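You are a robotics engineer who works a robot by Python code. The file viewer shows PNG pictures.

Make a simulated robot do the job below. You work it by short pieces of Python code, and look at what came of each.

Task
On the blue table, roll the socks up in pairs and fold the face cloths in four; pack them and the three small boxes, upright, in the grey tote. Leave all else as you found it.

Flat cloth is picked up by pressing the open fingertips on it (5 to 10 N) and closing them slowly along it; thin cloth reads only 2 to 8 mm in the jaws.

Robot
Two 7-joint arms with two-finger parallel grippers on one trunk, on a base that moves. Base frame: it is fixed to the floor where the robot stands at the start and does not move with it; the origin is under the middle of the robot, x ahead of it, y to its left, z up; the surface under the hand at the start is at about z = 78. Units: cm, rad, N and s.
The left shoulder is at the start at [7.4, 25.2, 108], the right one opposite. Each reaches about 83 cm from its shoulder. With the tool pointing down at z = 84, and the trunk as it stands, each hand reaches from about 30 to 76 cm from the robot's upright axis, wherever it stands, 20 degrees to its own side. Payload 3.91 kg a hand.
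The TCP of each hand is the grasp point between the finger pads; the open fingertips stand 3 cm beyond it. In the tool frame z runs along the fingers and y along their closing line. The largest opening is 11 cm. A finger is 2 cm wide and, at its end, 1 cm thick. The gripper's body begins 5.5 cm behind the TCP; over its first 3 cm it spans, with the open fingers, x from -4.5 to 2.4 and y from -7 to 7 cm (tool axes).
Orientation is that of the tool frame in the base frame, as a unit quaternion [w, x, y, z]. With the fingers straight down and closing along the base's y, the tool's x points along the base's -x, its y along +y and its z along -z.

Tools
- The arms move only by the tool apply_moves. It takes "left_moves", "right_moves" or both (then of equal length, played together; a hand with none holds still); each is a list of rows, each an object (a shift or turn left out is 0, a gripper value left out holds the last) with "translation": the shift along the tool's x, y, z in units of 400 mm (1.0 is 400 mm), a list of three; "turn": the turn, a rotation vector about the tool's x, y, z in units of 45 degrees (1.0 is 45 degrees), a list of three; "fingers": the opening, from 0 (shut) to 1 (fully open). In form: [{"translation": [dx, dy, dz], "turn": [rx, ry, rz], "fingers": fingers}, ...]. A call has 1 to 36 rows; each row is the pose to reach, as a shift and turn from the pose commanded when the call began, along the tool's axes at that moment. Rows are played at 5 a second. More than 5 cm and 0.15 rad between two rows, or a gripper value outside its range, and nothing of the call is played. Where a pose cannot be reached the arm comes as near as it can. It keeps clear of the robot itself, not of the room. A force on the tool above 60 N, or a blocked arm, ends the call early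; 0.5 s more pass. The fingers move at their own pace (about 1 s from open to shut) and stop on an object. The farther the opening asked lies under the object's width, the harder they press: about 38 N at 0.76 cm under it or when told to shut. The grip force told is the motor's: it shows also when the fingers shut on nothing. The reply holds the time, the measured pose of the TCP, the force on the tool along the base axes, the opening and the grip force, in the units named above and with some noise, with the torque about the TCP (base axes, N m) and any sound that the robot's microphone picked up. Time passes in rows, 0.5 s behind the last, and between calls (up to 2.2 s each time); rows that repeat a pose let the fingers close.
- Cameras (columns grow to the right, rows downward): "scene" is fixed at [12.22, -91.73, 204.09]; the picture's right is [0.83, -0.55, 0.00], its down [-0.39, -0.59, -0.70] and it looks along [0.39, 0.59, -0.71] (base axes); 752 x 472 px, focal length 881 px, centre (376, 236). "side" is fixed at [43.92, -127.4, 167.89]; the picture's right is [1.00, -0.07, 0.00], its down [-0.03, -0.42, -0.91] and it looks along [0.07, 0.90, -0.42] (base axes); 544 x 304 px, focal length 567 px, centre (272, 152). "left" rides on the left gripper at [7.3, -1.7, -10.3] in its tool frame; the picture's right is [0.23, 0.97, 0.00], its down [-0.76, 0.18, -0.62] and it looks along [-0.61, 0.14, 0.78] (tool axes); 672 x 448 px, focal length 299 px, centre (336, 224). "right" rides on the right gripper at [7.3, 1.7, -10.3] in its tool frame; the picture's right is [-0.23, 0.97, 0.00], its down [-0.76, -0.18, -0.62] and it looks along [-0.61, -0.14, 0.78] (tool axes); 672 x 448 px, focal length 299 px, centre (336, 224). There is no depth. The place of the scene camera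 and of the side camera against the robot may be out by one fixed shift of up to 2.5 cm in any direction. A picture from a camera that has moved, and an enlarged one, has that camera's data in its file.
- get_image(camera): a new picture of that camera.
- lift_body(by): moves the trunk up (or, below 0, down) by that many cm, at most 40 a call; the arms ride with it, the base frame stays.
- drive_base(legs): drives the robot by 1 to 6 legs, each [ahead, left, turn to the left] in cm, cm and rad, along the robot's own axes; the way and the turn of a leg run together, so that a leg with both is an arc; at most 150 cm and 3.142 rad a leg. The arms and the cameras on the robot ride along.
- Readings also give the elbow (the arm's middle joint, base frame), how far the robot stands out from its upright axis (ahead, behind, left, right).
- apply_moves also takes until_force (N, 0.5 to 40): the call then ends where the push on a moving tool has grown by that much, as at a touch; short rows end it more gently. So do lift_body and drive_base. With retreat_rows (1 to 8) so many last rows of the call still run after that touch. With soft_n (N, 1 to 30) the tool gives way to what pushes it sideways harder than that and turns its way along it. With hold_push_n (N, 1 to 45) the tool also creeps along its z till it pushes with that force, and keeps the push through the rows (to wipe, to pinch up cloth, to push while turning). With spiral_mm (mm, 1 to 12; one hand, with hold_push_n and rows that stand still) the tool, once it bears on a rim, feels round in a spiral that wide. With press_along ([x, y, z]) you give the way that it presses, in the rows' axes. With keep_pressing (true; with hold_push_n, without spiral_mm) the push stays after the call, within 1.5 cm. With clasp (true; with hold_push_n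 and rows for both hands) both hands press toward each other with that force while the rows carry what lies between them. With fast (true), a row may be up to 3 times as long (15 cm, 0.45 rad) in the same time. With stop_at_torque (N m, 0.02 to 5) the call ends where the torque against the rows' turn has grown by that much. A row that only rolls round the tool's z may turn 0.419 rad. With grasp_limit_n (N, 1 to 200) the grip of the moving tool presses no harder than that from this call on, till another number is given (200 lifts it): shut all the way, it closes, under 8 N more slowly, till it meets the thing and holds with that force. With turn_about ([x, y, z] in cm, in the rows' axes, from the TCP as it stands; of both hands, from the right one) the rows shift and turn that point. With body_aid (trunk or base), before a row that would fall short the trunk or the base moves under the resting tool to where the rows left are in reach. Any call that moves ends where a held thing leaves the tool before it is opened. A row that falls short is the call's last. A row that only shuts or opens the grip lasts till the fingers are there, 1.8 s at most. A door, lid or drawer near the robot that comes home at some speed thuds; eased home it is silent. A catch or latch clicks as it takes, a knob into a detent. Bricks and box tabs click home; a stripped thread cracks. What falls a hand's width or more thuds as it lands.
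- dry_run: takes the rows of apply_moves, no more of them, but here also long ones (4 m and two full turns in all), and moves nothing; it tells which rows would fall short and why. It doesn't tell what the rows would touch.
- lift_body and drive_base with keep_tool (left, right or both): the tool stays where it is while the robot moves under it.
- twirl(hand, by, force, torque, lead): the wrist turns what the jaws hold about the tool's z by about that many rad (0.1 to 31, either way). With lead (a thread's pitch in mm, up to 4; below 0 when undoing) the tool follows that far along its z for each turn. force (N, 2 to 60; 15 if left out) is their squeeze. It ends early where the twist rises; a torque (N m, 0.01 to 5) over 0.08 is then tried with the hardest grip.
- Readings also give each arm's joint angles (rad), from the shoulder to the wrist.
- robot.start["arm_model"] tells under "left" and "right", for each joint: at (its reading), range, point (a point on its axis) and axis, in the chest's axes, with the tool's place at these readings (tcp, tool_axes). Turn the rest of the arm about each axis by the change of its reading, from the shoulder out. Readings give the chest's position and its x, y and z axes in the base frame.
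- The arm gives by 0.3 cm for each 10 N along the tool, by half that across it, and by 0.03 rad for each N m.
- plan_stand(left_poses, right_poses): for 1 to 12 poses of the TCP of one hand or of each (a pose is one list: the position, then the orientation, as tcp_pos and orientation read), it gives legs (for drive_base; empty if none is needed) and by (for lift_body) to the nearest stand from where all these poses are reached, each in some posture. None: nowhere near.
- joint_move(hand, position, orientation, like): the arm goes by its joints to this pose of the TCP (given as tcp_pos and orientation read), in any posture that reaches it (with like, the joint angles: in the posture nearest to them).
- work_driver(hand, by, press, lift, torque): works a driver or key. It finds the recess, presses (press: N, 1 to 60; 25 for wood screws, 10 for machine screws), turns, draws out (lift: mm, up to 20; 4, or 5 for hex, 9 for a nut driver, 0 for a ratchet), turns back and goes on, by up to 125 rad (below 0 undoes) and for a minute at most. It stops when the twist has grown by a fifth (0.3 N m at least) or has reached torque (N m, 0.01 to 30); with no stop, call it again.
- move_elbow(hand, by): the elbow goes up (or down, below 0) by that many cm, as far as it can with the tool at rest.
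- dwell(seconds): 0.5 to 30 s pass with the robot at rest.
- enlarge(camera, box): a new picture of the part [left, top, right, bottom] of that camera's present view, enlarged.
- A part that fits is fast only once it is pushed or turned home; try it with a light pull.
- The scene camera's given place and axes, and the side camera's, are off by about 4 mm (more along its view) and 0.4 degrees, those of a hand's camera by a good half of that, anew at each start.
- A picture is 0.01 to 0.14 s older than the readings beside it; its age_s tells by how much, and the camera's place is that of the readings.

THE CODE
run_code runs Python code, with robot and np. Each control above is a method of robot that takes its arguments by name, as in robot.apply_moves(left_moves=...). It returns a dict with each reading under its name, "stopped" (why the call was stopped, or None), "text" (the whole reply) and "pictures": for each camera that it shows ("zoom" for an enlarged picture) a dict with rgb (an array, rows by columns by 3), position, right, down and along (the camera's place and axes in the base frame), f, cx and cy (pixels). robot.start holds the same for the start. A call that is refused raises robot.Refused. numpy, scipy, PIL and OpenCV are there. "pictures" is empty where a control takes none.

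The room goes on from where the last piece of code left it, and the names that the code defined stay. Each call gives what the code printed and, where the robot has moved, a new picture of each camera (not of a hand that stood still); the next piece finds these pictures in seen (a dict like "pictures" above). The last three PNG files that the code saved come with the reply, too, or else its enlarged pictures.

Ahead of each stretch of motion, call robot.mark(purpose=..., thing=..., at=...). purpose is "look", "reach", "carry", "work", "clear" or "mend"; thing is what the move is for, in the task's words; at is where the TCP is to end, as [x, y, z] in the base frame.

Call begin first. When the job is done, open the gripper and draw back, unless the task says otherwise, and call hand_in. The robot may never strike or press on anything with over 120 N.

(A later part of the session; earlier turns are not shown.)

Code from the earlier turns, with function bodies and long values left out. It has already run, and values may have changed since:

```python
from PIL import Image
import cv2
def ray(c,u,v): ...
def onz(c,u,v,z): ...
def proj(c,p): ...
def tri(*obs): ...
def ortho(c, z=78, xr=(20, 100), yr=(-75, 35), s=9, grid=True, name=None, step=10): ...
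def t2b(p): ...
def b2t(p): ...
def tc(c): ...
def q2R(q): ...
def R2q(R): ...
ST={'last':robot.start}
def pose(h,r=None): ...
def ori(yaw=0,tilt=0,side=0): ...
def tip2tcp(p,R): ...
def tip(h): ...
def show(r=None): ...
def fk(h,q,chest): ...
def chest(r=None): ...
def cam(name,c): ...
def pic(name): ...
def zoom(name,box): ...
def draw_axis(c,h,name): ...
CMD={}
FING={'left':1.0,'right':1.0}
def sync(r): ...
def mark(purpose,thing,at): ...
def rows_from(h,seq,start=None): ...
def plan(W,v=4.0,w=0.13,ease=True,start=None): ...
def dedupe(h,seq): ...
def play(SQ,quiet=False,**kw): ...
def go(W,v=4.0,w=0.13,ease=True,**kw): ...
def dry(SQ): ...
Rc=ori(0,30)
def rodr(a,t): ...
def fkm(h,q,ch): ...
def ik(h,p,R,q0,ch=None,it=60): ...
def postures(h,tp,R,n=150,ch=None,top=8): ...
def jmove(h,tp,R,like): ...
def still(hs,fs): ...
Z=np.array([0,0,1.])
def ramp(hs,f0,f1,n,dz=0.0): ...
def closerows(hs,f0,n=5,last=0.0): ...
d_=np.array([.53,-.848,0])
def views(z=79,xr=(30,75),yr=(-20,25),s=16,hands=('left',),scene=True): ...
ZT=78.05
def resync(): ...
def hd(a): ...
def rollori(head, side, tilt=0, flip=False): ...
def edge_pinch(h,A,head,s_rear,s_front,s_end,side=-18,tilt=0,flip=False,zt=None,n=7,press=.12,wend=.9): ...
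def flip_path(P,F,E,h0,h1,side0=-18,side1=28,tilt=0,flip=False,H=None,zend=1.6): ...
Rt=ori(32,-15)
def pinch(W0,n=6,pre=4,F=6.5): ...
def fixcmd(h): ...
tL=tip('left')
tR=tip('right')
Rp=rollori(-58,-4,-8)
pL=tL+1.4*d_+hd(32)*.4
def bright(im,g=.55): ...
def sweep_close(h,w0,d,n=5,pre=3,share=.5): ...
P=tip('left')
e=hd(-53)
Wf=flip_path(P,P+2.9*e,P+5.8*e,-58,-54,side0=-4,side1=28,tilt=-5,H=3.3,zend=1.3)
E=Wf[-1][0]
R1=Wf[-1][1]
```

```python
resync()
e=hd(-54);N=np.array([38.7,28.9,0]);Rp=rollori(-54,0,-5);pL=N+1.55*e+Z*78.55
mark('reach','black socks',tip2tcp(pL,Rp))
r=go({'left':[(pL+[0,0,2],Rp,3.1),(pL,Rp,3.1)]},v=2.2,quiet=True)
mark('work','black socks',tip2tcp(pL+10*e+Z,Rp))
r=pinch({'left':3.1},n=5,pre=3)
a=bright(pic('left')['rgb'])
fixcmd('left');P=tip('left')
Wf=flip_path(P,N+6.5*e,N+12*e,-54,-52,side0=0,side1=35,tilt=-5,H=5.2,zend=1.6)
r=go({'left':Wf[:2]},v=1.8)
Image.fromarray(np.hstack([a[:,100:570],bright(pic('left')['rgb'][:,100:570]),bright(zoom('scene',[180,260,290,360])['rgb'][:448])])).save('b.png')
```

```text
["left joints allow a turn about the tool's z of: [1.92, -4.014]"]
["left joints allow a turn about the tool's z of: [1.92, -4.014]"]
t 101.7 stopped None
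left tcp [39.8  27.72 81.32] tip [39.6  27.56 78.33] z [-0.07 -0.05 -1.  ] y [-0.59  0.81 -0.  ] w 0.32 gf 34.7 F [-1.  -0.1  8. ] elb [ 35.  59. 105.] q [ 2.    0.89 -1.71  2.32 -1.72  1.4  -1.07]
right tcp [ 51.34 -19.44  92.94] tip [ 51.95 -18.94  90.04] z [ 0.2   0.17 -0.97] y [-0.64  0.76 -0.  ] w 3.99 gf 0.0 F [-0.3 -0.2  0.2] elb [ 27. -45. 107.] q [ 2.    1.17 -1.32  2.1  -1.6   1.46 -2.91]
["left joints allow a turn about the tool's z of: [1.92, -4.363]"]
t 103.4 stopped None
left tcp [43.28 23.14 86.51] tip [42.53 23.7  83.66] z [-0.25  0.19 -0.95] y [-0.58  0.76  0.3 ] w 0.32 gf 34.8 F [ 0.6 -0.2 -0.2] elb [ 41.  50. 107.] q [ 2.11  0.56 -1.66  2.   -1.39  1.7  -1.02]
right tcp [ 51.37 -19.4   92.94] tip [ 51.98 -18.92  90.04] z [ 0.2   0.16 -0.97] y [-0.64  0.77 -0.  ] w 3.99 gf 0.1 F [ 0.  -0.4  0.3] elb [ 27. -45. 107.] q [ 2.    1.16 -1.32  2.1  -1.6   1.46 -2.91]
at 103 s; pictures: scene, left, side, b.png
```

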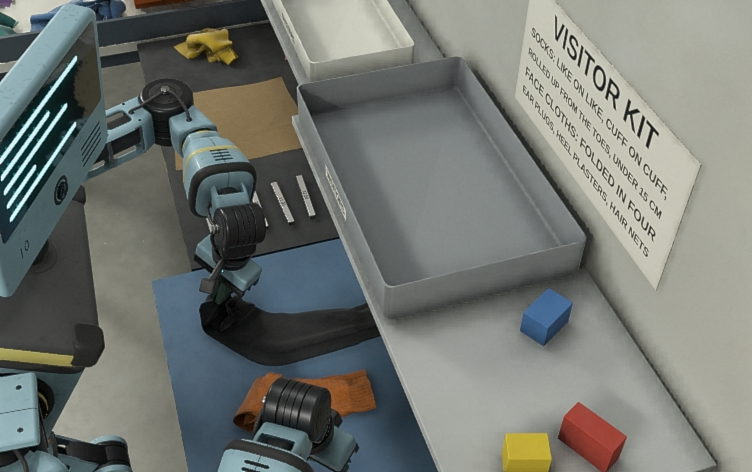

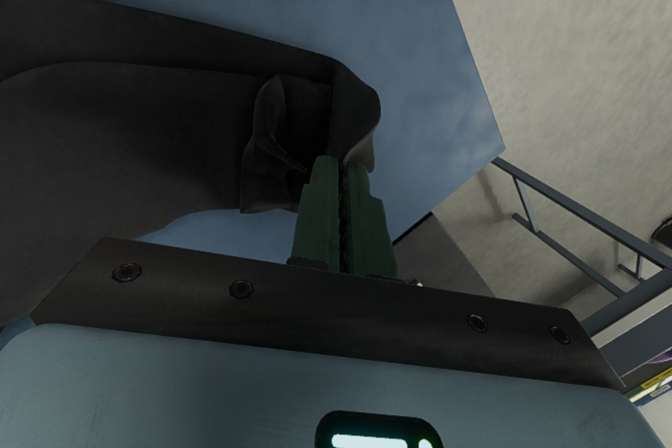

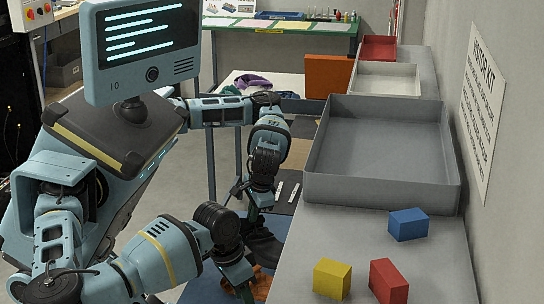

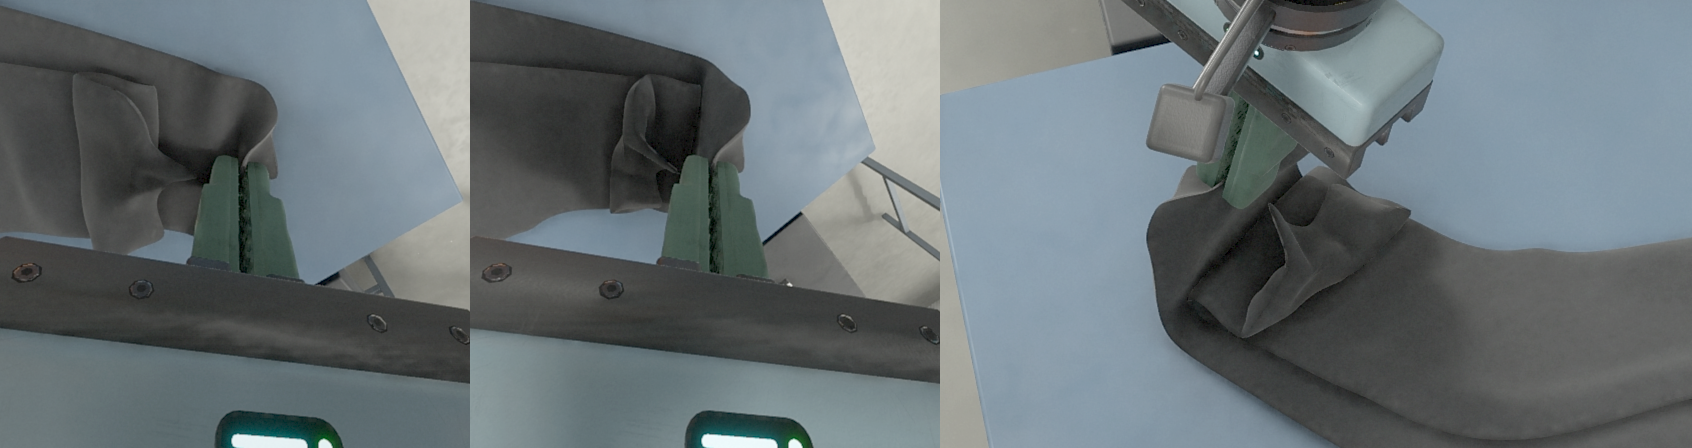

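```python
r=go({'left':Wf[2:]},v=1.8,quiet=True);show()
a=bright(pic('left')['rgb'])
E=Wf[-1][0];R1=Wf[-1][1]
mark('clear','black socks',E+[0,0,7])
r=go({'left':[(E+.5*e+.3*Z,R1,1.8),(E+2.2*e+1.3*Z,R1,1.8),(E+2.2*e+3.8*Z,rollori(-52,15,-5),2.8),(E-3.5*e+4.5*Z,rollori(-52,0,-5),4)]},v=2.2)
views(z=79,xr=(34,58),yr=(10,34),s=28)
Image.fromarray(bright(np.array(Image.open('v.png')))).save('v.png')
Image.fromarray(np.hstack([a[:,100:570],bright(pic('left')['rgb'][:,100:570]),bright(zoom('scene',[190,270,300,370])['rgb'][:448])])).save('b.png')
```

```text
["left joints allow a turn about the tool's z of: [1.92, -4.363]"]
t 105.1 stopped None
left tcp [47.02 18.08 82.04] tip [45.77 19.26 79.59] z [-0.42  0.4  -0.82] y [-0.51  0.64  0.57] w 0.32 gf 33.8 F [ 1.1 -0.1  0.4] elb [ 45.  38. 107.] q [ 2.13  0.19 -1.9   1.51 -1.22  1.78 -1.15]
right tcp [ 51.38 -19.41  92.94] tip [ 51.98 -18.92  90.04] z [ 0.2   0.17 -0.97] y [-0.64  0.76 -0.  ] w 3.99 gf 0.1 F [ 0.2 -0.1  0.1] elb [ 27. -45. 107.] q [ 2.    1.16 -1.32  2.1  -1.6   1.46 -2.91]
["left joints allow a turn about the tool's z of: [1.92, -4.014]"]
t 107.4 stopped None
left tcp [43.87 22.2  87.18] tip [43.68 22.03 84.19] z [-0.06 -0.06 -1.  ] y [-0.62  0.78 -0.01] w 3.95 gf 0.0 F [0.1 0.1 0. ] elb [ 39.  53. 112.] q [ 2.29  0.67 -1.82  2.16 -1.46  1.33 -1.02]
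right tcp [ 51.37 -19.44  92.92] tip [ 51.98 -18.94  90.02] z [ 0.2   0.17 -0.97] y [-0.64  0.76 -0.  ] w 3.99 gf 0.0 F [ 0.2 -0.2  0.2] elb [ 27. -45. 107.] q [ 2.    1.17 -1.32  2.1  -1.6   1.46 -2.91]
at 107 s; pictures: scene, left, side, v.png, b.png
```

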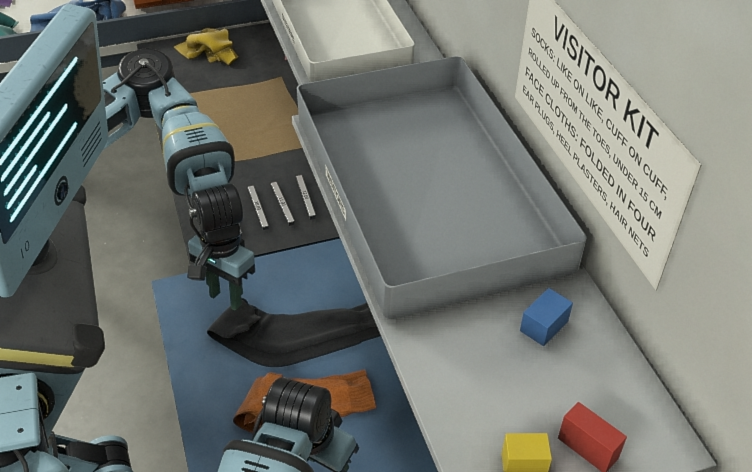

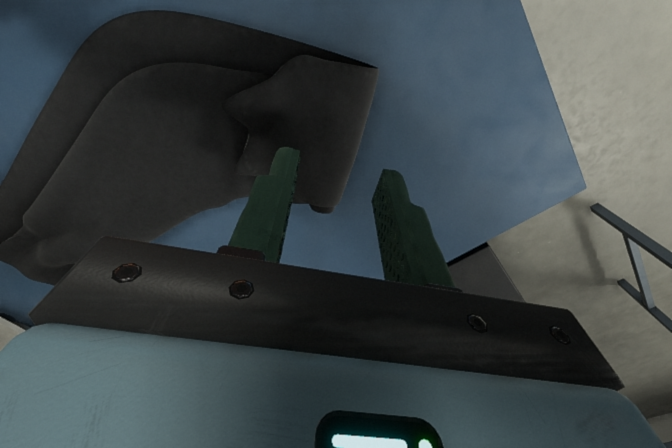

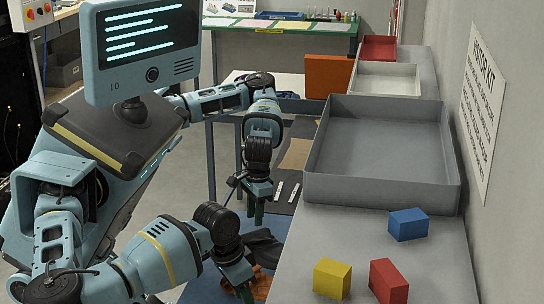

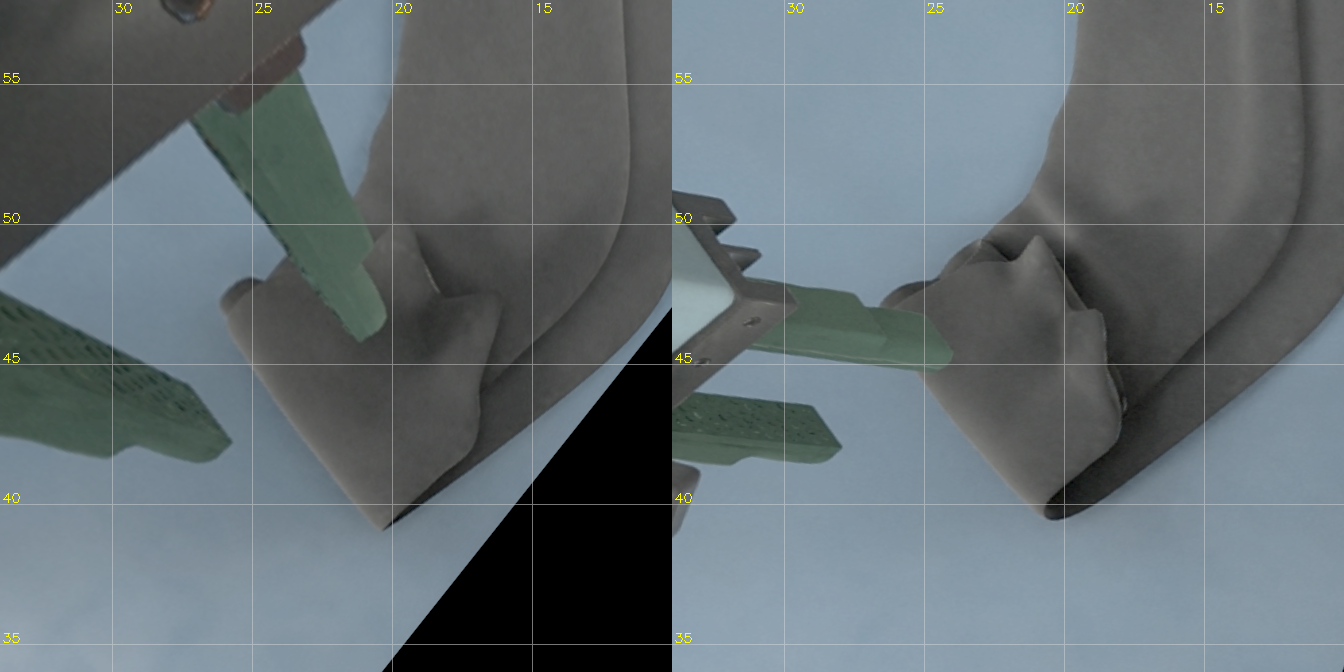

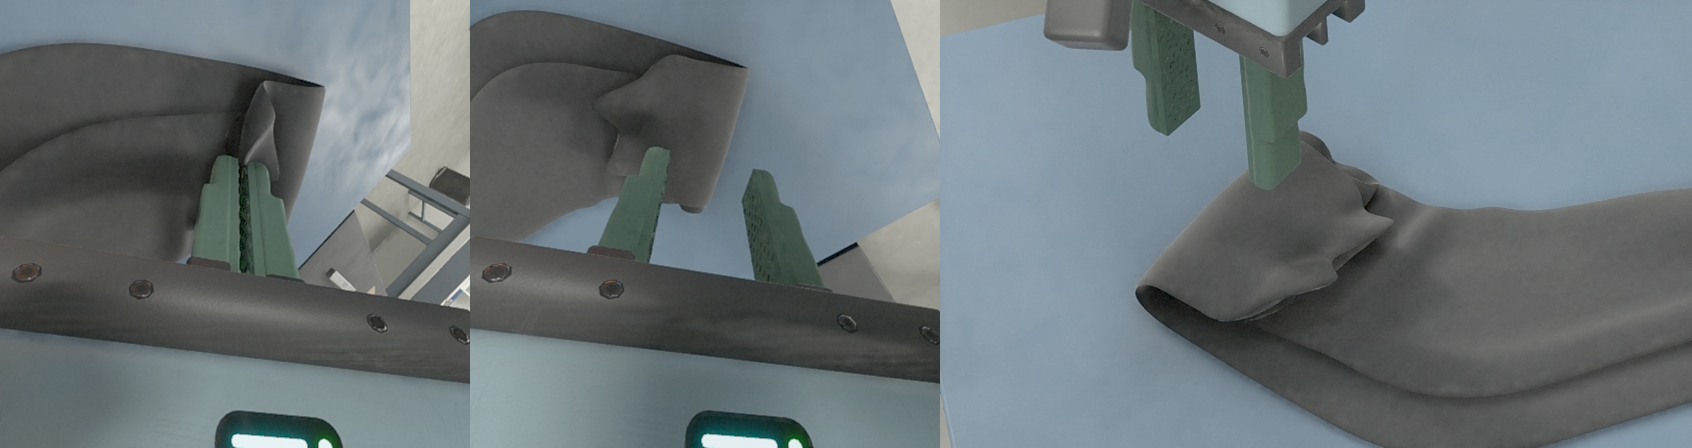

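```python
def fold_pinch(h,A,head,s_front=2.6,w0=3.4,stack=.64,sd0=-6,sd1=-14,tilt=-5,flip=False,F=8,n=6,thing='socks',via=None,hi=3.0):
    e=hd(head);Fp=np.array([A[0],A[1],0])+e*s_front+Z*(ZT+stack+abs(np.sin(np.radians(tilt))))
    def tp(w,sd):
        R=rollori(head,sd,tilt,flip);y=R.apply([0,1,0]);y=y*np.sign(-y@e);return Fp+y*w/2,R
    c0,R0=tp(w0,sd0);resync()
    mark('reach',thing,tip2tcp(c0,R0))
    go({h:(via or [])+[(c0+Z*hi,R0,w0),(c0+.12*Z,R0,w0)]},v=2.4,quiet=True)
    seq=[(tip2tcp(c0+.12*Z,R0),R0,None)]*3
    for a in np.linspace(0,1,n+1)[1:]:
        w=w0+(1.3-w0)*a;c,R=tp(w,sd0+(sd1-sd0)*a);seq.append((tip2tcp(c+.12*Z,R),R,w))
    c,R=tp(.9,sd1);p=tip2tcp(c+.12*Z,R);seq+=[(p,R,.6),(p+e*.04,R,0),(p,R,0),(p+e*.04,R,0)]
    mark('work',thing,p)
    r=play({h:seq},hold_push_n=F);fixcmd(h);return r
def snap(box,h='left'): return np.hstack([bright(pic(h)['rgb'][:,100:570]),bright(cv2.resize(zoom('scene',box)['rgb'],None,fx=.95,fy=.95)[:448])])
def pad(im): return np.pad(im,((0,448-im.shape[0]),(0,0),(0,0)))
def snap(box,h='left',g=.55):
    s=zoom('scene',box)['rgb'];s=cv2.resize(s,(int(s.shape[1]*448/s.shape[0]),448))
    return bright(np.hstack([pic(h)['rgb'][:,100:570],s]),g)
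A=np.array([43.7,23.5,0])
r=fold_pinch('left',A,-54,thing='black socks')
s1=snap([190,275,300,375])
P=tip('left');F_=A+6.3*hd(-53)
Wf=flip_path(P,F_,F_+3.9*hd(-24),-54,-26,side0=-14,side1=35,tilt=-5,H=4.4,zend=1.9)
r=go({'left':Wf[:2]},v=1.8)
Image.fromarray(np.vstack([s1,snap([190,275,300,375])])).save('b.png')
```

```text
["left joints allow a turn about the tool's z of: [1.92, -4.014]"]
["left joints allow a turn about the tool's z of: [1.92, -4.189]"]
t 116.3 stopped None
left tcp [44.79 22.49 81.72] tip [45.   21.75 78.82] z [ 0.07 -0.25 -0.97] y [-0.57  0.79 -0.25] w 0.49 gf 7.3 F [-1.5  0.4  7.5] elb [ 37.  56. 108.] q [ 2.14  0.79 -1.87  2.22 -1.78  1.08 -1.06]
right tcp [ 51.33 -19.44  92.95] tip [ 51.94 -18.94  90.05] z [ 0.2   0.17 -0.97] y [-0.64  0.76 -0.  ] w 3.99 gf 0.2 F [ 0.3 -0.3  0.1] elb [ 27. -45. 107.] q [ 1.99  1.17 -1.33  2.1  -1.61  1.46 -2.91]
["left joints allow a turn about the tool's z of: [2.094, -4.363]"]
t 117.9 stopped None
left tcp [48.02 18.27 85.71] tip [47.43 18.43 82.77] z [-0.2   0.05 -0.98] y [-0.75  0.64  0.19] w 0.42 gf 4.7 F [ 0.4 -0.1 -0.2] elb [ 43.  46. 111.] q [ 2.22  0.44 -1.81  1.82 -1.34  1.46 -0.93]
right tcp [ 51.38 -19.41  92.94] tip [ 51.98 -18.92  90.04] z [ 0.2   0.16 -0.97] y [-0.64  0.76 -0.  ] w 3.99 gf 0.0 F [ 0.4 -0.2  0.1] elb [ 27. -45. 107.] q [ 1.99  1.16 -1.33  2.1  -1.61  1.46 -2.91]
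at 118 s; pictures: scene, left, side, b.png
```

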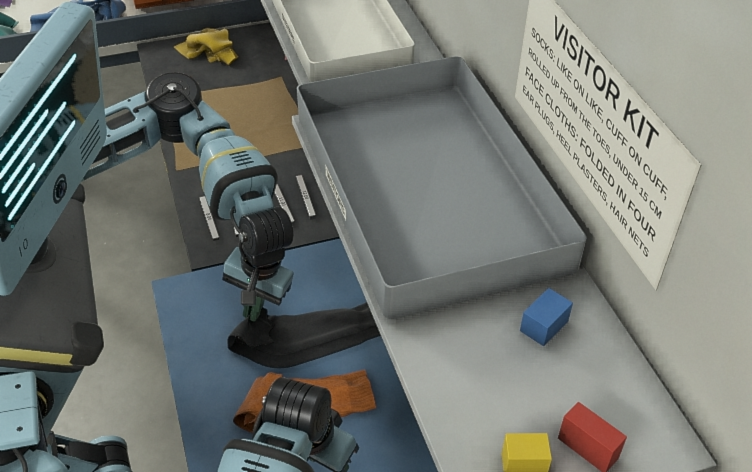

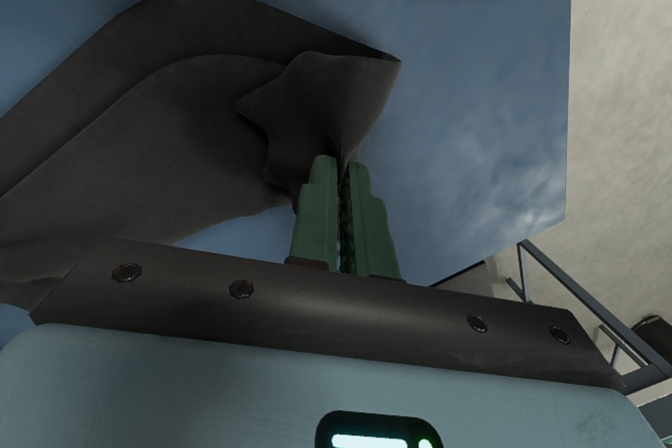

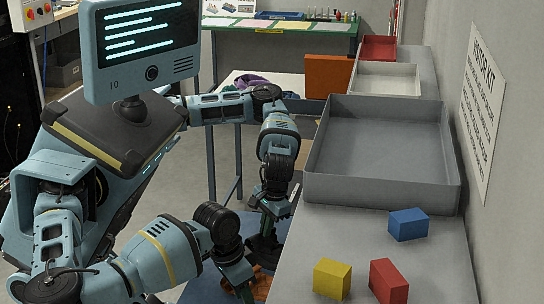

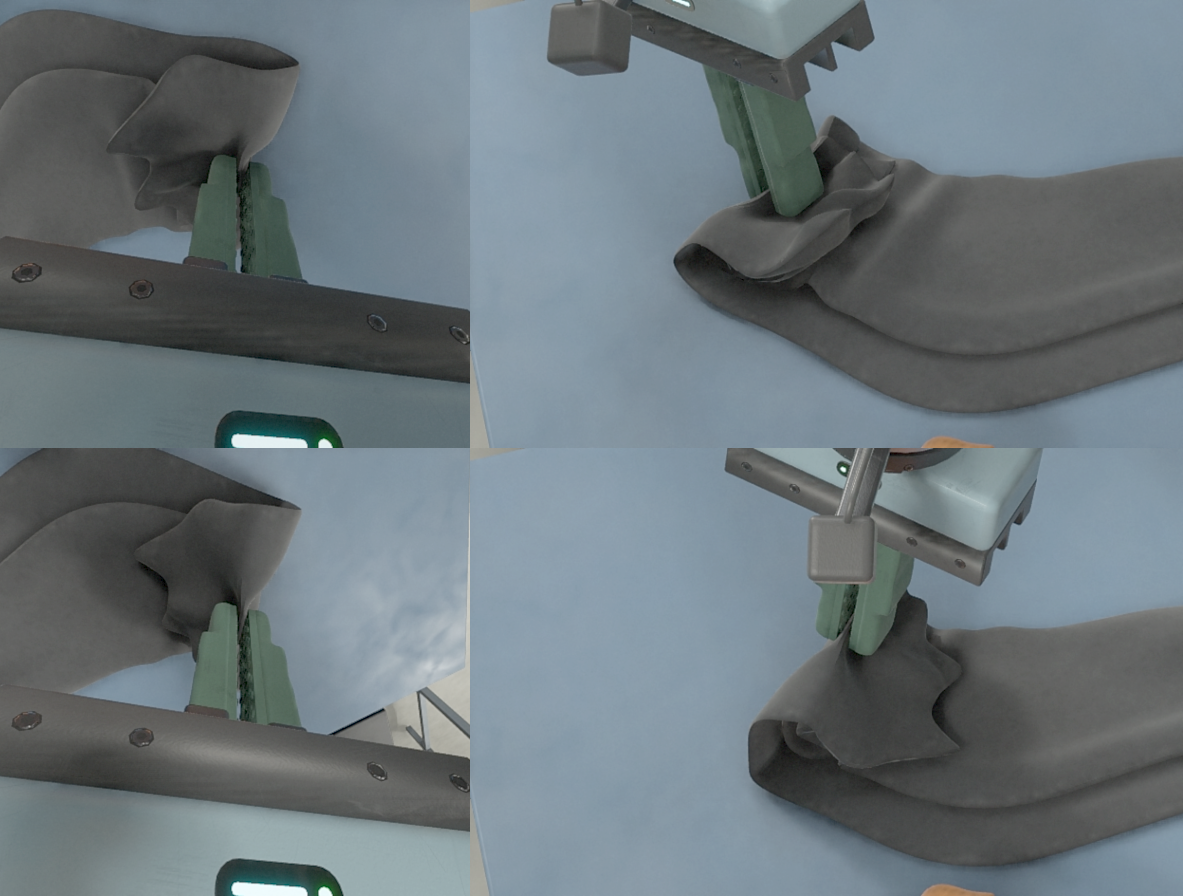

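```python
cl=pic('left');zs=zoom('scene',[190,275,300,375]);k=zs['rgb'].shape[0]/448
print(zs['rgb'].shape)
sp=lambda x,y:((x-470)*k,(y-448)*k)
print(tri((cl,235,103),(zs,*sp(959,747))),tri((cl,263,165),(zs,*sp(961,676))),tri((cl,400,61),(zs,*sp(751,722))),tri((cl,306,52),(zs,*sp(843,766))))
```

```text
(472, 752, 3)
(array([50.28, 13.84, 79.85]), array([0.24, 0.24])) (array([51.15, 17.45, 79.6 ]), array([0.29, 0.29])) (array([42.74, 15.2 , 82.91]), array([0.05, 0.05])) (array([45.86, 13.37, 81.13]), array([0.01, 0.01]))
at 118 s; pictures: 144_zoom.png
```

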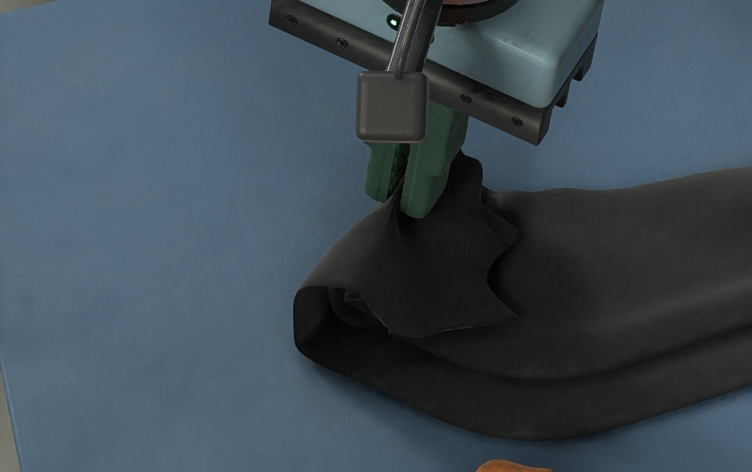

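```python
resync()
Wf=[(np.array([48.6,17.8,ZT+5.6]),rollori(-32,34,-5),0),(np.array([52,16.8,ZT+4.5]),rollori(-22,42,-5),0),(np.array([53.8,16.4,ZT+2.3]),rollori(-18,42,-5),0)]
SQ=plan({'left':Wf},v=1.8);r=dry(SQ)
if 'every row' in r['text']:
    mark('work','black socks',tip2tcp(*Wf[-1][:2]))
    r=go({'left':Wf[:2]},v=1.8)
    Image.fromarray(snap([215,280,325,380])).save('b.png')
```

```text
9 rows: every row is in reach
["left joints allow a turn about the tool's z of: [1.92, -4.189]"]
t 119.8 stopped None
left tcp [53.93 16.31 84.75] tip [51.97 16.81 82.53] z [-0.65  0.17 -0.74] y [-0.69  0.28  0.67] w 0.42 gf 3.9 F [ 1.6 -0.4 -0.5] elb [ 45.  34. 106.] q [ 2.08  0.07 -1.85  0.95 -1.    1.93 -1.03]
right tcp [ 51.38 -19.42  92.94] tip [ 51.99 -18.93  90.04] z [ 0.2   0.16 -0.97] y [-0.64  0.76 -0.01] w 3.99 gf 0.0 F [ 0.4 -0.3  0.1] elb [ 27. -45. 107.] q [ 1.99  1.16 -1.33  2.1  -1.61  1.46 -2.91]
at 120 s; pictures: scene, left, side, b.png
```

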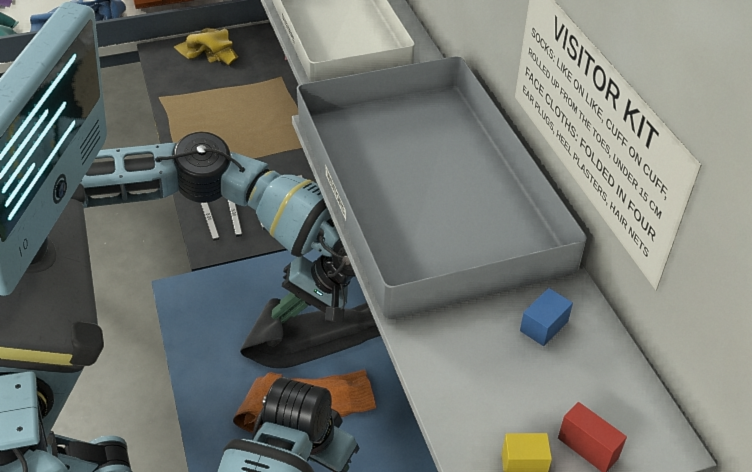

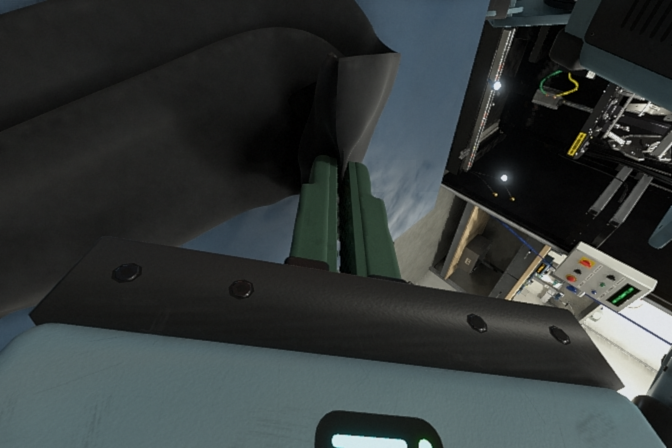

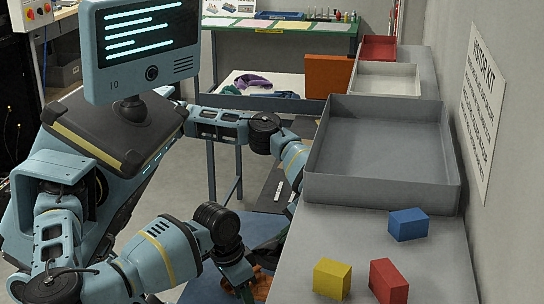

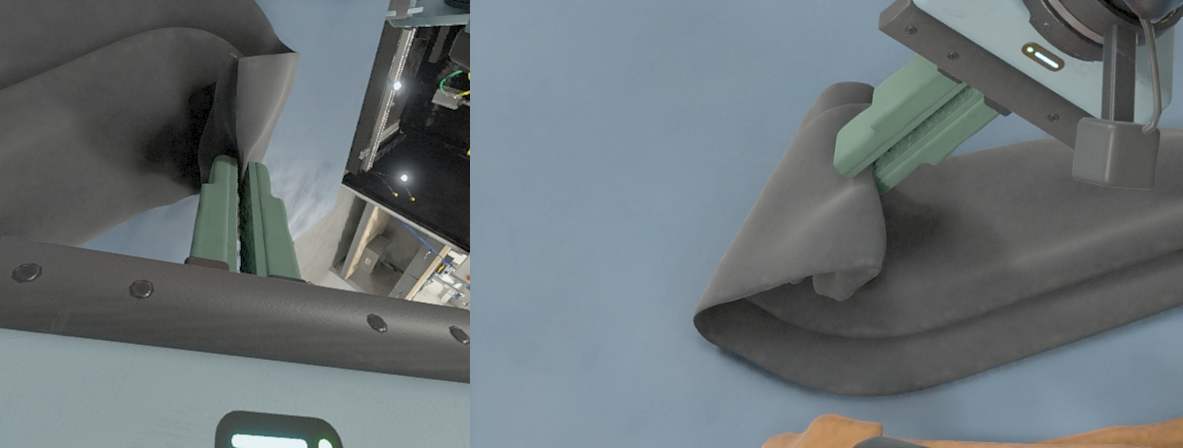

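```python
E=np.array([53.4,16.5,ZT+2.1]);R1=rollori(-18,42,-5);e=hd(-18)
r=go({'left':[(E,R1,0)]},v=1.5,quiet=True)
mark('clear','black socks',[49,17,88])
r=go({'left':[(E+.5*e+.2*Z,R1,1.6),(E+2.2*e+1.6*Z,R1,1.8),(E+1.2*e+4.2*Z,rollori(-20,20,-5),3),(E-3.5*e+5*Z,rollori(-25,-3,-5),4)]},v=2.2)
views(z=79.3,xr=(38,72),yr=(3,31),s=22)
Image.fromarray(bright(np.array(Image.open('v.png')))).save('v.png')
Image.fromarray(snap([215,280,325,380])).save('b.png')
```

```text
["left joints allow a turn about the tool's z of: [1.92, -4.189]"]
["left joints allow a turn about the tool's z of: [2.094, -4.189]", 'the left forearm leant on something, up to 43 N', 'hardest press of base, trunk or arm so far: 37 N', 'stops so far: 1', 'stopped in row 7 (left hand): the arm was blocked (forearm on something outside); the commanded pose is now the measured one']
t 123.2 stopped stopped in row 7 (left hand): the arm was blocked (forearm on something outside); the commanded pose is now the measured one
left tcp [55.47 16.11 86.04] tip [54.25 16.3  83.3 ] z [-0.4   0.06 -0.91] y [-0.86  0.31  0.4 ] w 3.6 gf 0.0 F [ 0.8 -0.3 -0.1] elb [ 45.  39. 110.] q [ 2.21  0.21 -1.86  1.24 -1.08  1.62 -0.92]
right tcp [ 51.4  -19.42  92.94] tip [ 52.   -18.92  90.04] z [ 0.2   0.17 -0.97] y [-0.64  0.76 -0.  ] w 3.99 gf 0.0 F [ 0.2 -0.   0.2] elb [ 27. -45. 107.] q [ 2.    1.17 -1.32  2.1  -1.6   1.46 -2.91]
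at 123 s; hardest press of base, trunk or arm so far: 37 N; pictures: scene, left, side, v.png, b.png
```

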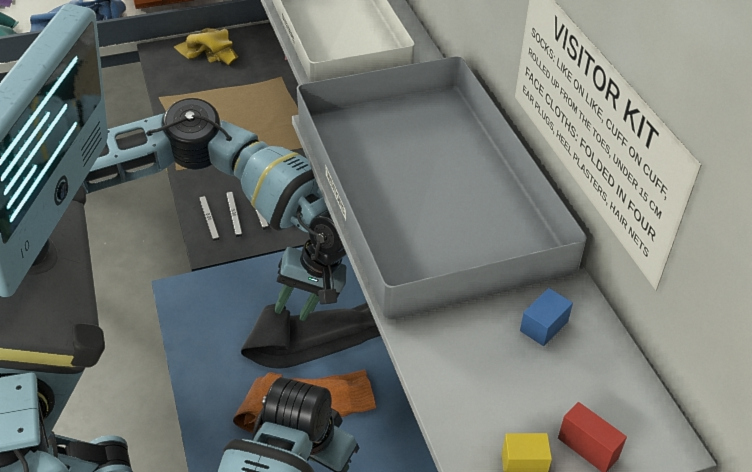

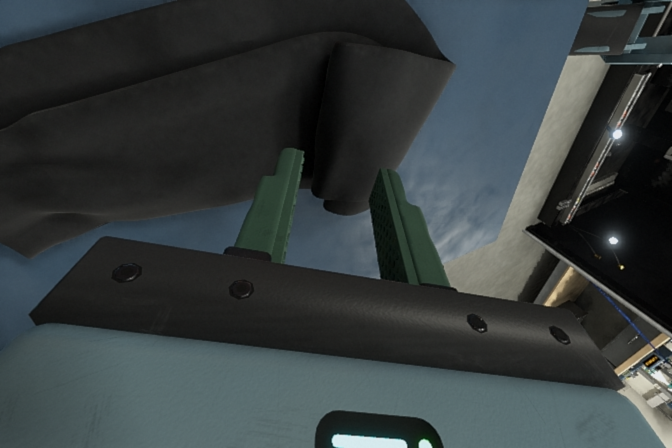

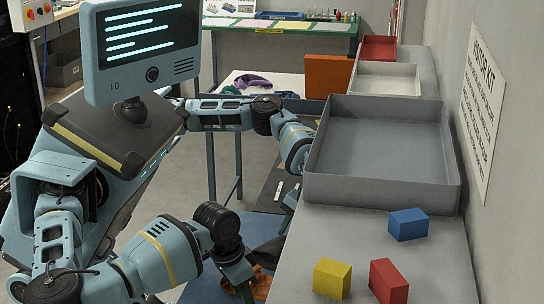

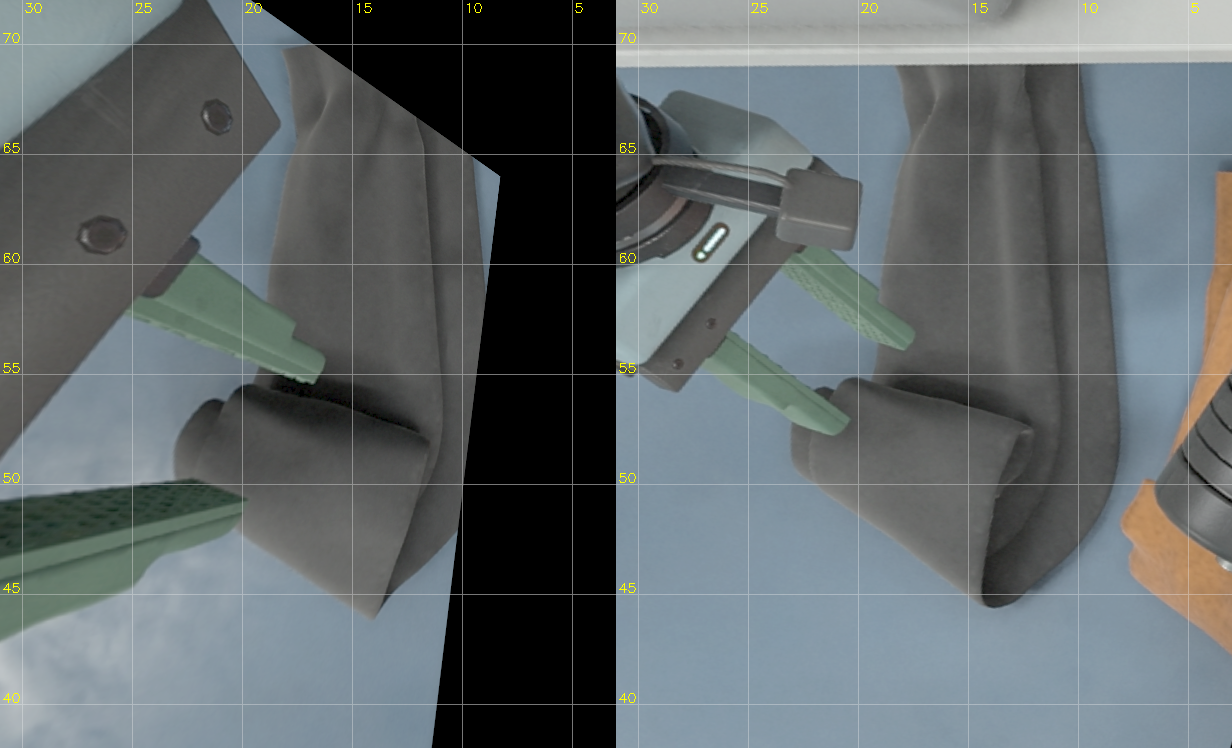

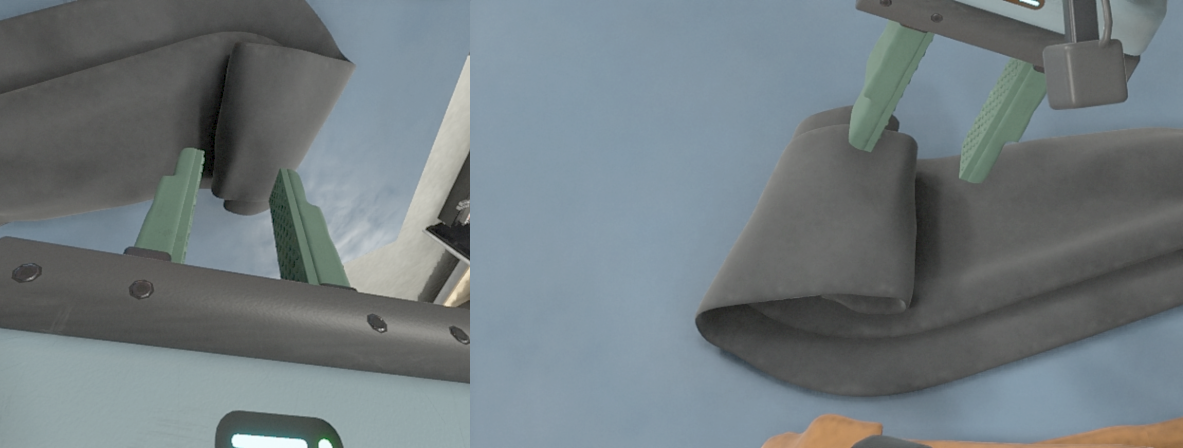

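```python
r=ST['last'];q=np.array(r['left_joint angles']);pts,axs,tcp,Rm=fkm('left',q,chest())
print(pts.round(1),tcp.round(1),pose('left')[0].round(1))
W_=pts[5];ax=(pts[4]-W_)/np.linalg.norm(pts[4]-W_)
for s in range(0,24,3): print(s,(W_+ax*s).round(1))
def overlay(c,name):
    im=np.ascontiguousarray(c['rgb']).copy()
    for h in('left','right'):
        pts,axs,tcp,Rm=fkm(h,np.array(ST['last'][h+'_joint angles']),chest());ax=(pts[4]-pts[5])/np.linalg.norm(pts[4]-pts[5])
        for s in range(0,32,1): cv2.circle(im,tuple(np.int32(proj(c,pts[5]+ax*s))),3 if s%5==0 else 1,(255,0,0),-1)
        side=np.cross(ax,np.array(c['along']));side/=np.linalg.norm(side)
        for s in range(0,32,5):
            for k in(-6,6): cv2.circle(im,tuple(np.int32(proj(c,pts[5]+ax*s+side*k))),2,(255,255,0),-1)
    for z,col in((108,(0,255,0)),(110,(0,255,255)),(112,(255,0,255))):
        for v in range(-45,40,3): cv2.circle(im,tuple(np.int32(proj(c,[61.2,v,z]))),1,col,-1)
    Image.fromarray(im).save(name)
overlay(zoom('scene',[130,80,440,330]),'a.png');overlay(zoom('side',[190,80,400,304]),'b.png')
# shelf's front edge as the left hand camera saw it after the first drive
```

```text
[[ 11.5  27.7 107.8]
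 [ 11.5  34.7 107.8]
 [ 21.2  36.7 108.7]
 [ 44.6  38.7 109.9]
 [ 52.3  32.1 108.2]
 [ 63.2  14.9 103.5]
 [ 60.9  15.2  98.4]] [55.5 16.  86.1] [55.5 16.1 86. ]
0 [ 63.2  14.9 103.5]
3 [ 61.6  17.4 104.1]
6 [ 60.   19.8 104.8]
9 [ 58.5  22.3 105.5]
12 [ 56.9  24.8 106.2]
15 [ 55.3  27.2 106.8]
18 [ 53.8  29.7 107.5]
21 [ 52.2  32.2 108.2]
at 123 s; hardest press of base, trunk or arm so far: 37 N; pictures: a.png, b.png
```

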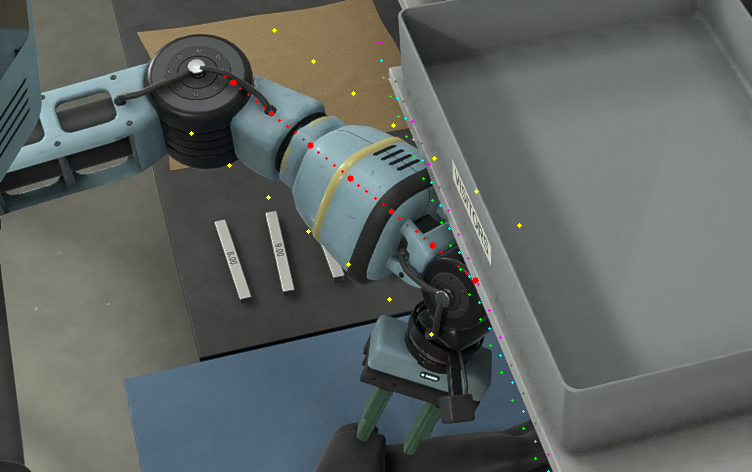

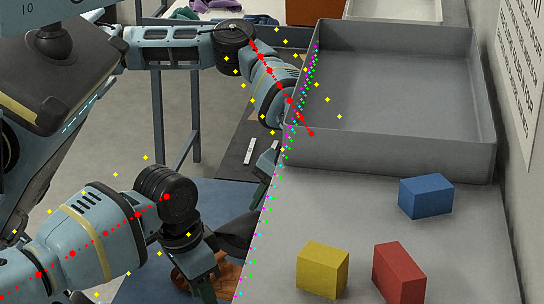

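```python
BOXES={'shelf':([61,-48,110.3],[94,140,112.8]),'wall':([93,-200,0],[120,200,300]),'table':([31,-130,70],[94,120,78.05]),
 'toteF':([61.8,-13.2,112.8],[62.8,34.5,119.4]),'toteB':([90.2,-13.2,112.8],[91.6,34.5,119.4]),'toteR':([61.8,-13.2,112.8],[91.6,-12.2,119.4]),'toteL':([61.8,33,112.8],[91.6,34.5,119.4])}
def spheres(h,pts,tcp,Rm,w):
    ax=(pts[4]-pts[5])/np.linalg.norm(pts[4]-pts[5]);S=[]
    for s,r in((8,6.3),(11,6.5),(14,6.2),(18,5.2),(23,4.6)): S.append(('fore',pts[5]+ax*s,r))
    S+=[('elbow',pts[3],5.6),('upper',(pts[3]+pts[2])/2,5),('wrist',pts[5],4.7),('neck',tcp-Rm[:,2]*13,4.0)]
    S.append(('cam',tcp+Rm@[7.5,-1.7 if h=='left' else 1.7,-10.5],2.4))
    for x in(-4.5,2.4):
        for z in(-5.5,-9):
            yy=7 if x>0 else 2.5
            for y in(-yy,yy): S.append(('body',tcp+Rm@[x,y,z],0))
    for y in(-7,7): S.append(('body',tcp+Rm@[-2.4,y,-5.5],0))
    return S
def clear(SQ,verbose=True,ch=None,qs=None):
    worst=(99,)
    for h in SQ:
        q=np.array((qs or {}).get(h,ST['last'][h+'_joint angles']));c=ch or chest();wh=(99,)
        for k,(p,R,f) in enumerate(SQ[h]):
            q2,pts=ik(h,p,R,q,c)
            if q2 is None: print('  no ik',h,k);continue
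            q=q2
            for nm,s,r in spheres(h,pts,p,R.as_matrix(),f):
                for b,(lo,hi) in BOXES.items():
                    d=np.linalg.norm(np.maximum(0,np.maximum(np.array(lo)-s,s-np.array(hi))))-r
                    if d<wh[0]: wh=(round(float(d),1),h,k,nm,b,s.round(0).tolist())
        if verbose: print('  clearance',wh,'end q',q.round(2))
        if wh[0]<worst[0]: worst=wh
    return worst[0]
def go(W,v=4.0,w=0.13,ease=True,need=1.2,check=True,**kw):
    SQ=plan(W,v,w,ease);c=clear(SQ,verbose=False)
    if c<need: clear(SQ);raise RuntimeError('too close')
    if check:
        n=len(next(iter(SQ.values())));idx=np.unique(np.linspace(0,n-1,min(n,36)).round().astype(int))
        r=robot.dry_run(**{h+'_moves':rows_from(h,[SQ[h][i] for i in idx]) for h in SQ})
        if 'every row' not in r['text']: print(r['text']);raise RuntimeError('short')
    return play(SQ,**kw)
_play=play
def play(SQ,quiet=False,**kw):
    import io,contextlib
    b=io.StringIO()
    with contextlib.redirect_stdout(b): r=_play(SQ,quiet=True,**kw)
    for l in b.getvalue().splitlines():
        if l.startswith('['):
            L=[x for x in eval(l) if 'joints allow' not in x and not x.startswith(('hardest press','stops so far'))]
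            if L: print(L)
        else: print(l)
    if not quiet:
        print('t',r['t'],'stopped',r['stopped'])
        for h in SQ:
            p,R=pose(h,r);print(h,'tip',(p+3*R.apply([0,0,1])).round(2),'w',r[h+'_grip_width'],'gf',r[h+'_grip_force'],'F',b2t(r[h+'_wrist_force']).round(1),'elb',b2t(r[h+'_elbow']).round(0),'q',np.round(r[h+'_joint angles'],2))
    if r['stopped'] and 'until_force' not in kw: raise RuntimeError('stopped: '+str(r['stopped']))
    return r
sync(ST['last']);FING['left']=3.6/11
clear({'left':[(CMD['left'][0],CMD['left'][1],None)]})
SQ=plan({'left':[([51,17.5,83.0],rollori(-22,14,-5),3.6),([48,18,82.6],rollori(-28,-6,-5),3.6)]},v=2.2)
for k in range(len(SQ['left'])): clear({'left':SQ['left'][k:k+1]})
```

```text
clearance (-0.8, 'left', 0, 'fore', 'shelf', [57.0, 24.0, 106.0]) end q [ 2.21  0.21 -1.86  1.25 -1.08  1.63 -0.93]
  clearance (-0.4, 'left', 0, 'fore', 'shelf', [58.0, 22.0, 106.0]) end q [ 2.22  0.26 -1.86  1.36 -1.11  1.57 -0.89]
  clearance (1.1, 'left', 0, 'fore', 'shelf', [55.0, 24.0, 106.0]) end q [ 2.25  0.35 -1.87  1.55 -1.17  1.46 -0.81]
  clearance (3.4, 'left', 0, 'fore', 'shelf', [52.0, 25.0, 107.0]) end q [ 2.29  0.42 -1.89  1.73 -1.26  1.35 -0.74]
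  clearance (5.9, 'left', 0, 'fore', 'shelf', [49.0, 27.0, 107.0]) end q [ 2.31  0.48 -1.9   1.89 -1.37  1.25 -0.68]
  clearance (8.3, 'left', 0, 'fore', 'shelf', [46.0, 31.0, 108.0]) end q [ 2.34  0.54 -1.93  2.02 -1.5   1.16 -0.61]
  clearance (9.0, 'left', 0, 'fore', 'shelf', [46.0, 31.0, 108.0]) end q [ 2.34  0.55 -1.94  2.06 -1.55  1.14 -0.58]
at 123 s; hardest press of base, trunk or arm so far: 37 N; pictures: none, as the robot has not moved
```

```python
def fold_pinch(h,A,head,s_front=2.6,w0=3.4,stack=.64,sd0=-6,sd1=-14,tilt=-5,flip=False,F=8,n=5,thing='socks',via=None,hi=3.0,need=1.2,wl=1.4):
    e=hd(head);Fp=np.array([A[0],A[1],0])+e*s_front+Z*(ZT+stack+abs(np.sin(np.radians(tilt))))
    def tp(w,sd):
        R=rollori(head,sd,tilt,flip);y=R.apply([0,1,0]);y=y*np.sign(-y@e);return Fp+y*w/2,R
    c0,R0=tp(w0,sd0);resync()
    mark('reach',thing,tip2tcp(c0,R0))
    go({h:(via or [])+[(c0+Z*hi,R0,w0),(c0+.12*Z,R0,w0)]},v=2.4,quiet=True,need=need)
    seq=[(tip2tcp(c0+.12*Z,R0),R0,None)]*3
    for a in np.linspace(0,1,n+1)[1:]:
        w=w0+(wl-w0)*a;c,R=tp(w,sd0+(sd1-sd0)*a);seq.append((tip2tcp(c+.12*Z,R),R,w))
    c,R=tp(wl-.4,sd1);p=tip2tcp(c+.12*Z,R);seq+=[(p,R,0),(p+e*.05,R,0),(p,R,0),(p+e*.05,R,0)]
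    mark('work',thing,p)
    r=play({h:seq},hold_push_n=F);fixcmd(h);return r
A=np.array([47.6,18.2,0])
r=fold_pinch('left',A,-30,s_front=2.5,w0=3.5,stack=.96,sd0=-9,sd1=-16,thing='black socks',via=[([51,17.5,83.0],rollori(-22,14,-5),3.6)],need=-.6)
s1=snap([215,280,325,380])
P=tip('left');dr=np.array([-7,.3,0]);P2=P+dr
F_=np.array([54.2,16,0])+dr;F_[2]=0
Wf=[(P+dr*.55+.7*Z,rollori(-28,-8,-5),0),(P2+2*Z,rollori(-25,0,-5),0),((P2*[1,1,0]+F_)/2+Z*(ZT+4.8),rollori(-20,18,-5),0),(F_+Z*(ZT+5.4),rollori(-14,32,-5),0),(F_+3*hd(-14)+Z*(ZT+4.4),rollori(-8,40,-5),0),(F_+4.6*hd(-14)+Z*(ZT+2.4),rollori(-5,42,-5),0)]
mark('work','black socks',tip2tcp(*Wf[-1][:2]))
r=go({'left':Wf[:4]},v=1.9)
Image.fromarray(np.vstack([s1,snap([190,285,300,385])])).save('b.png')
```

```text
['the left forearm leant on something, up to 8 N']
t 127.7 stopped None
left tip [49.43 17.   79.04] w 0.66 gf 13.0 F [-1.9  0.6  6.7] elb [ 41.  51. 110.] q [ 2.24  0.58 -1.96  2.11 -1.87  1.03 -0.49]
t 130.2 stopped None
left tip [47.3  16.31 83.36] w 0.45 gf 38.1 F [ 1.2 -0.4 -0.4] elb [ 44.  41. 109.] q [ 2.18  0.3  -1.84  1.47 -0.99  1.61 -0.69]
at 130 s; hardest press of base, trunk or arm so far: 37 N; pictures: scene, left, side, b.png
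```

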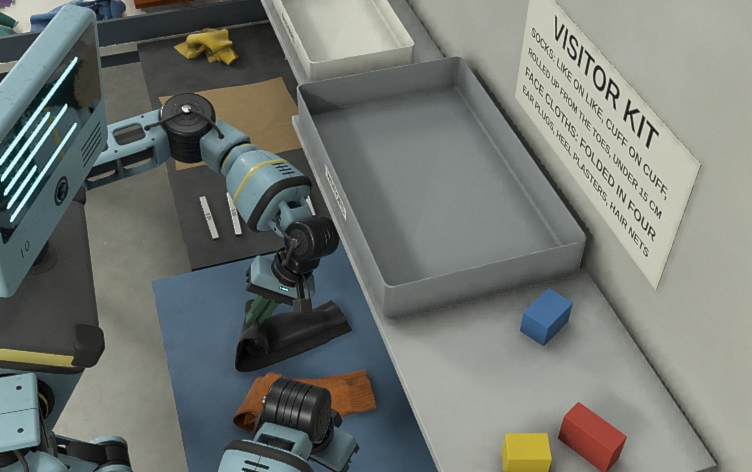

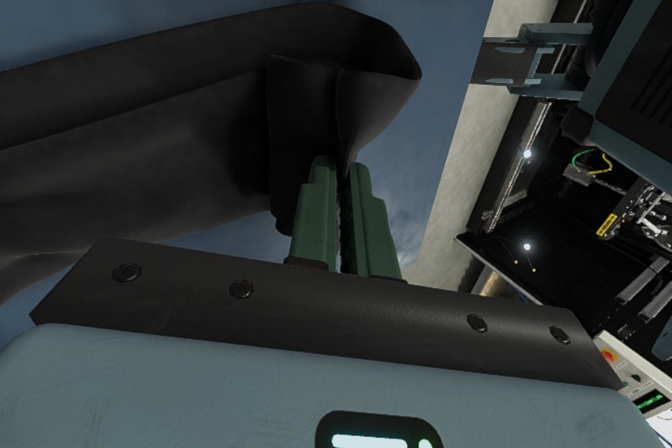

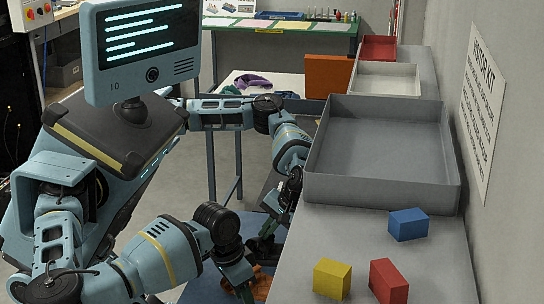

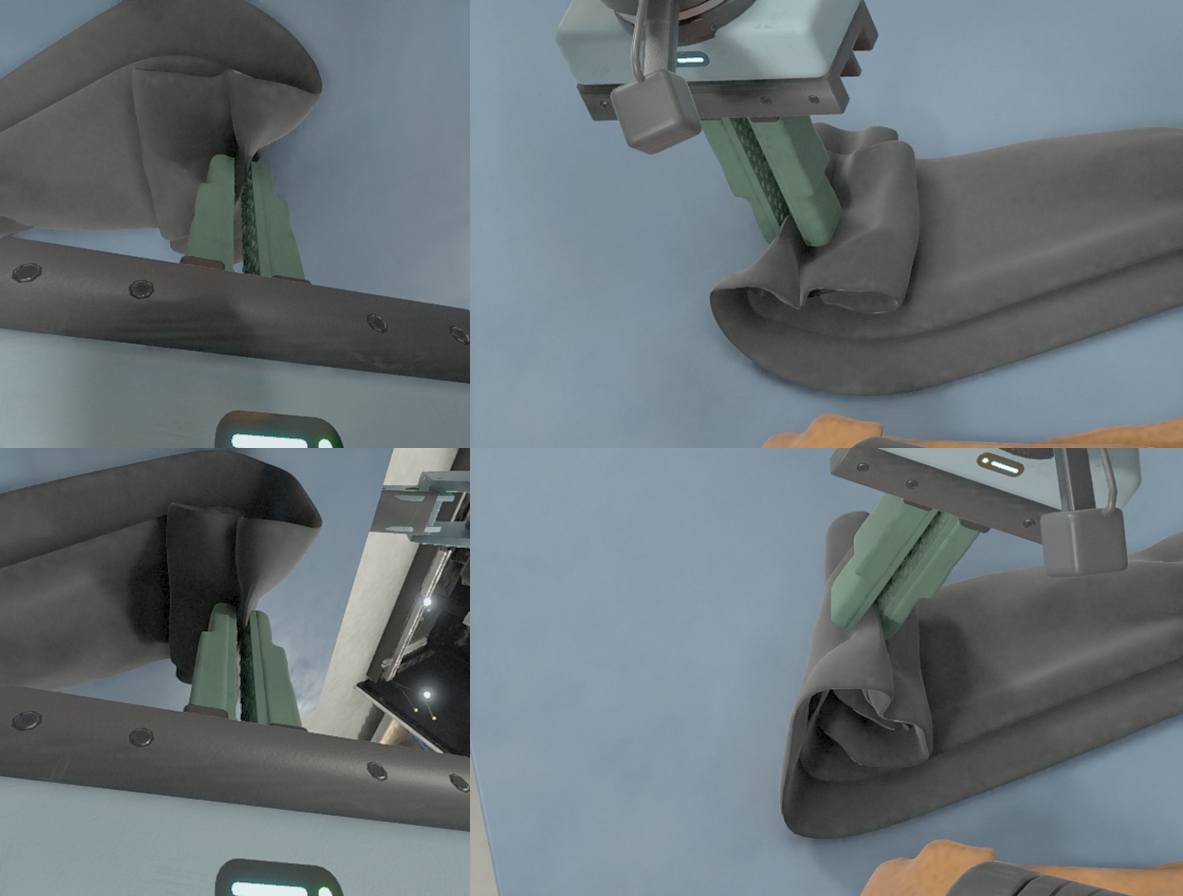

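```python
views(z=78.4,xr=(36,70),yr=(3,31),s=22)
Image.fromarray(bright(np.array(Image.open('v.png')))).save('v.png')
```

```text
at 130 s; hardest press of base, trunk or arm so far: 37 N; pictures: v.png
```

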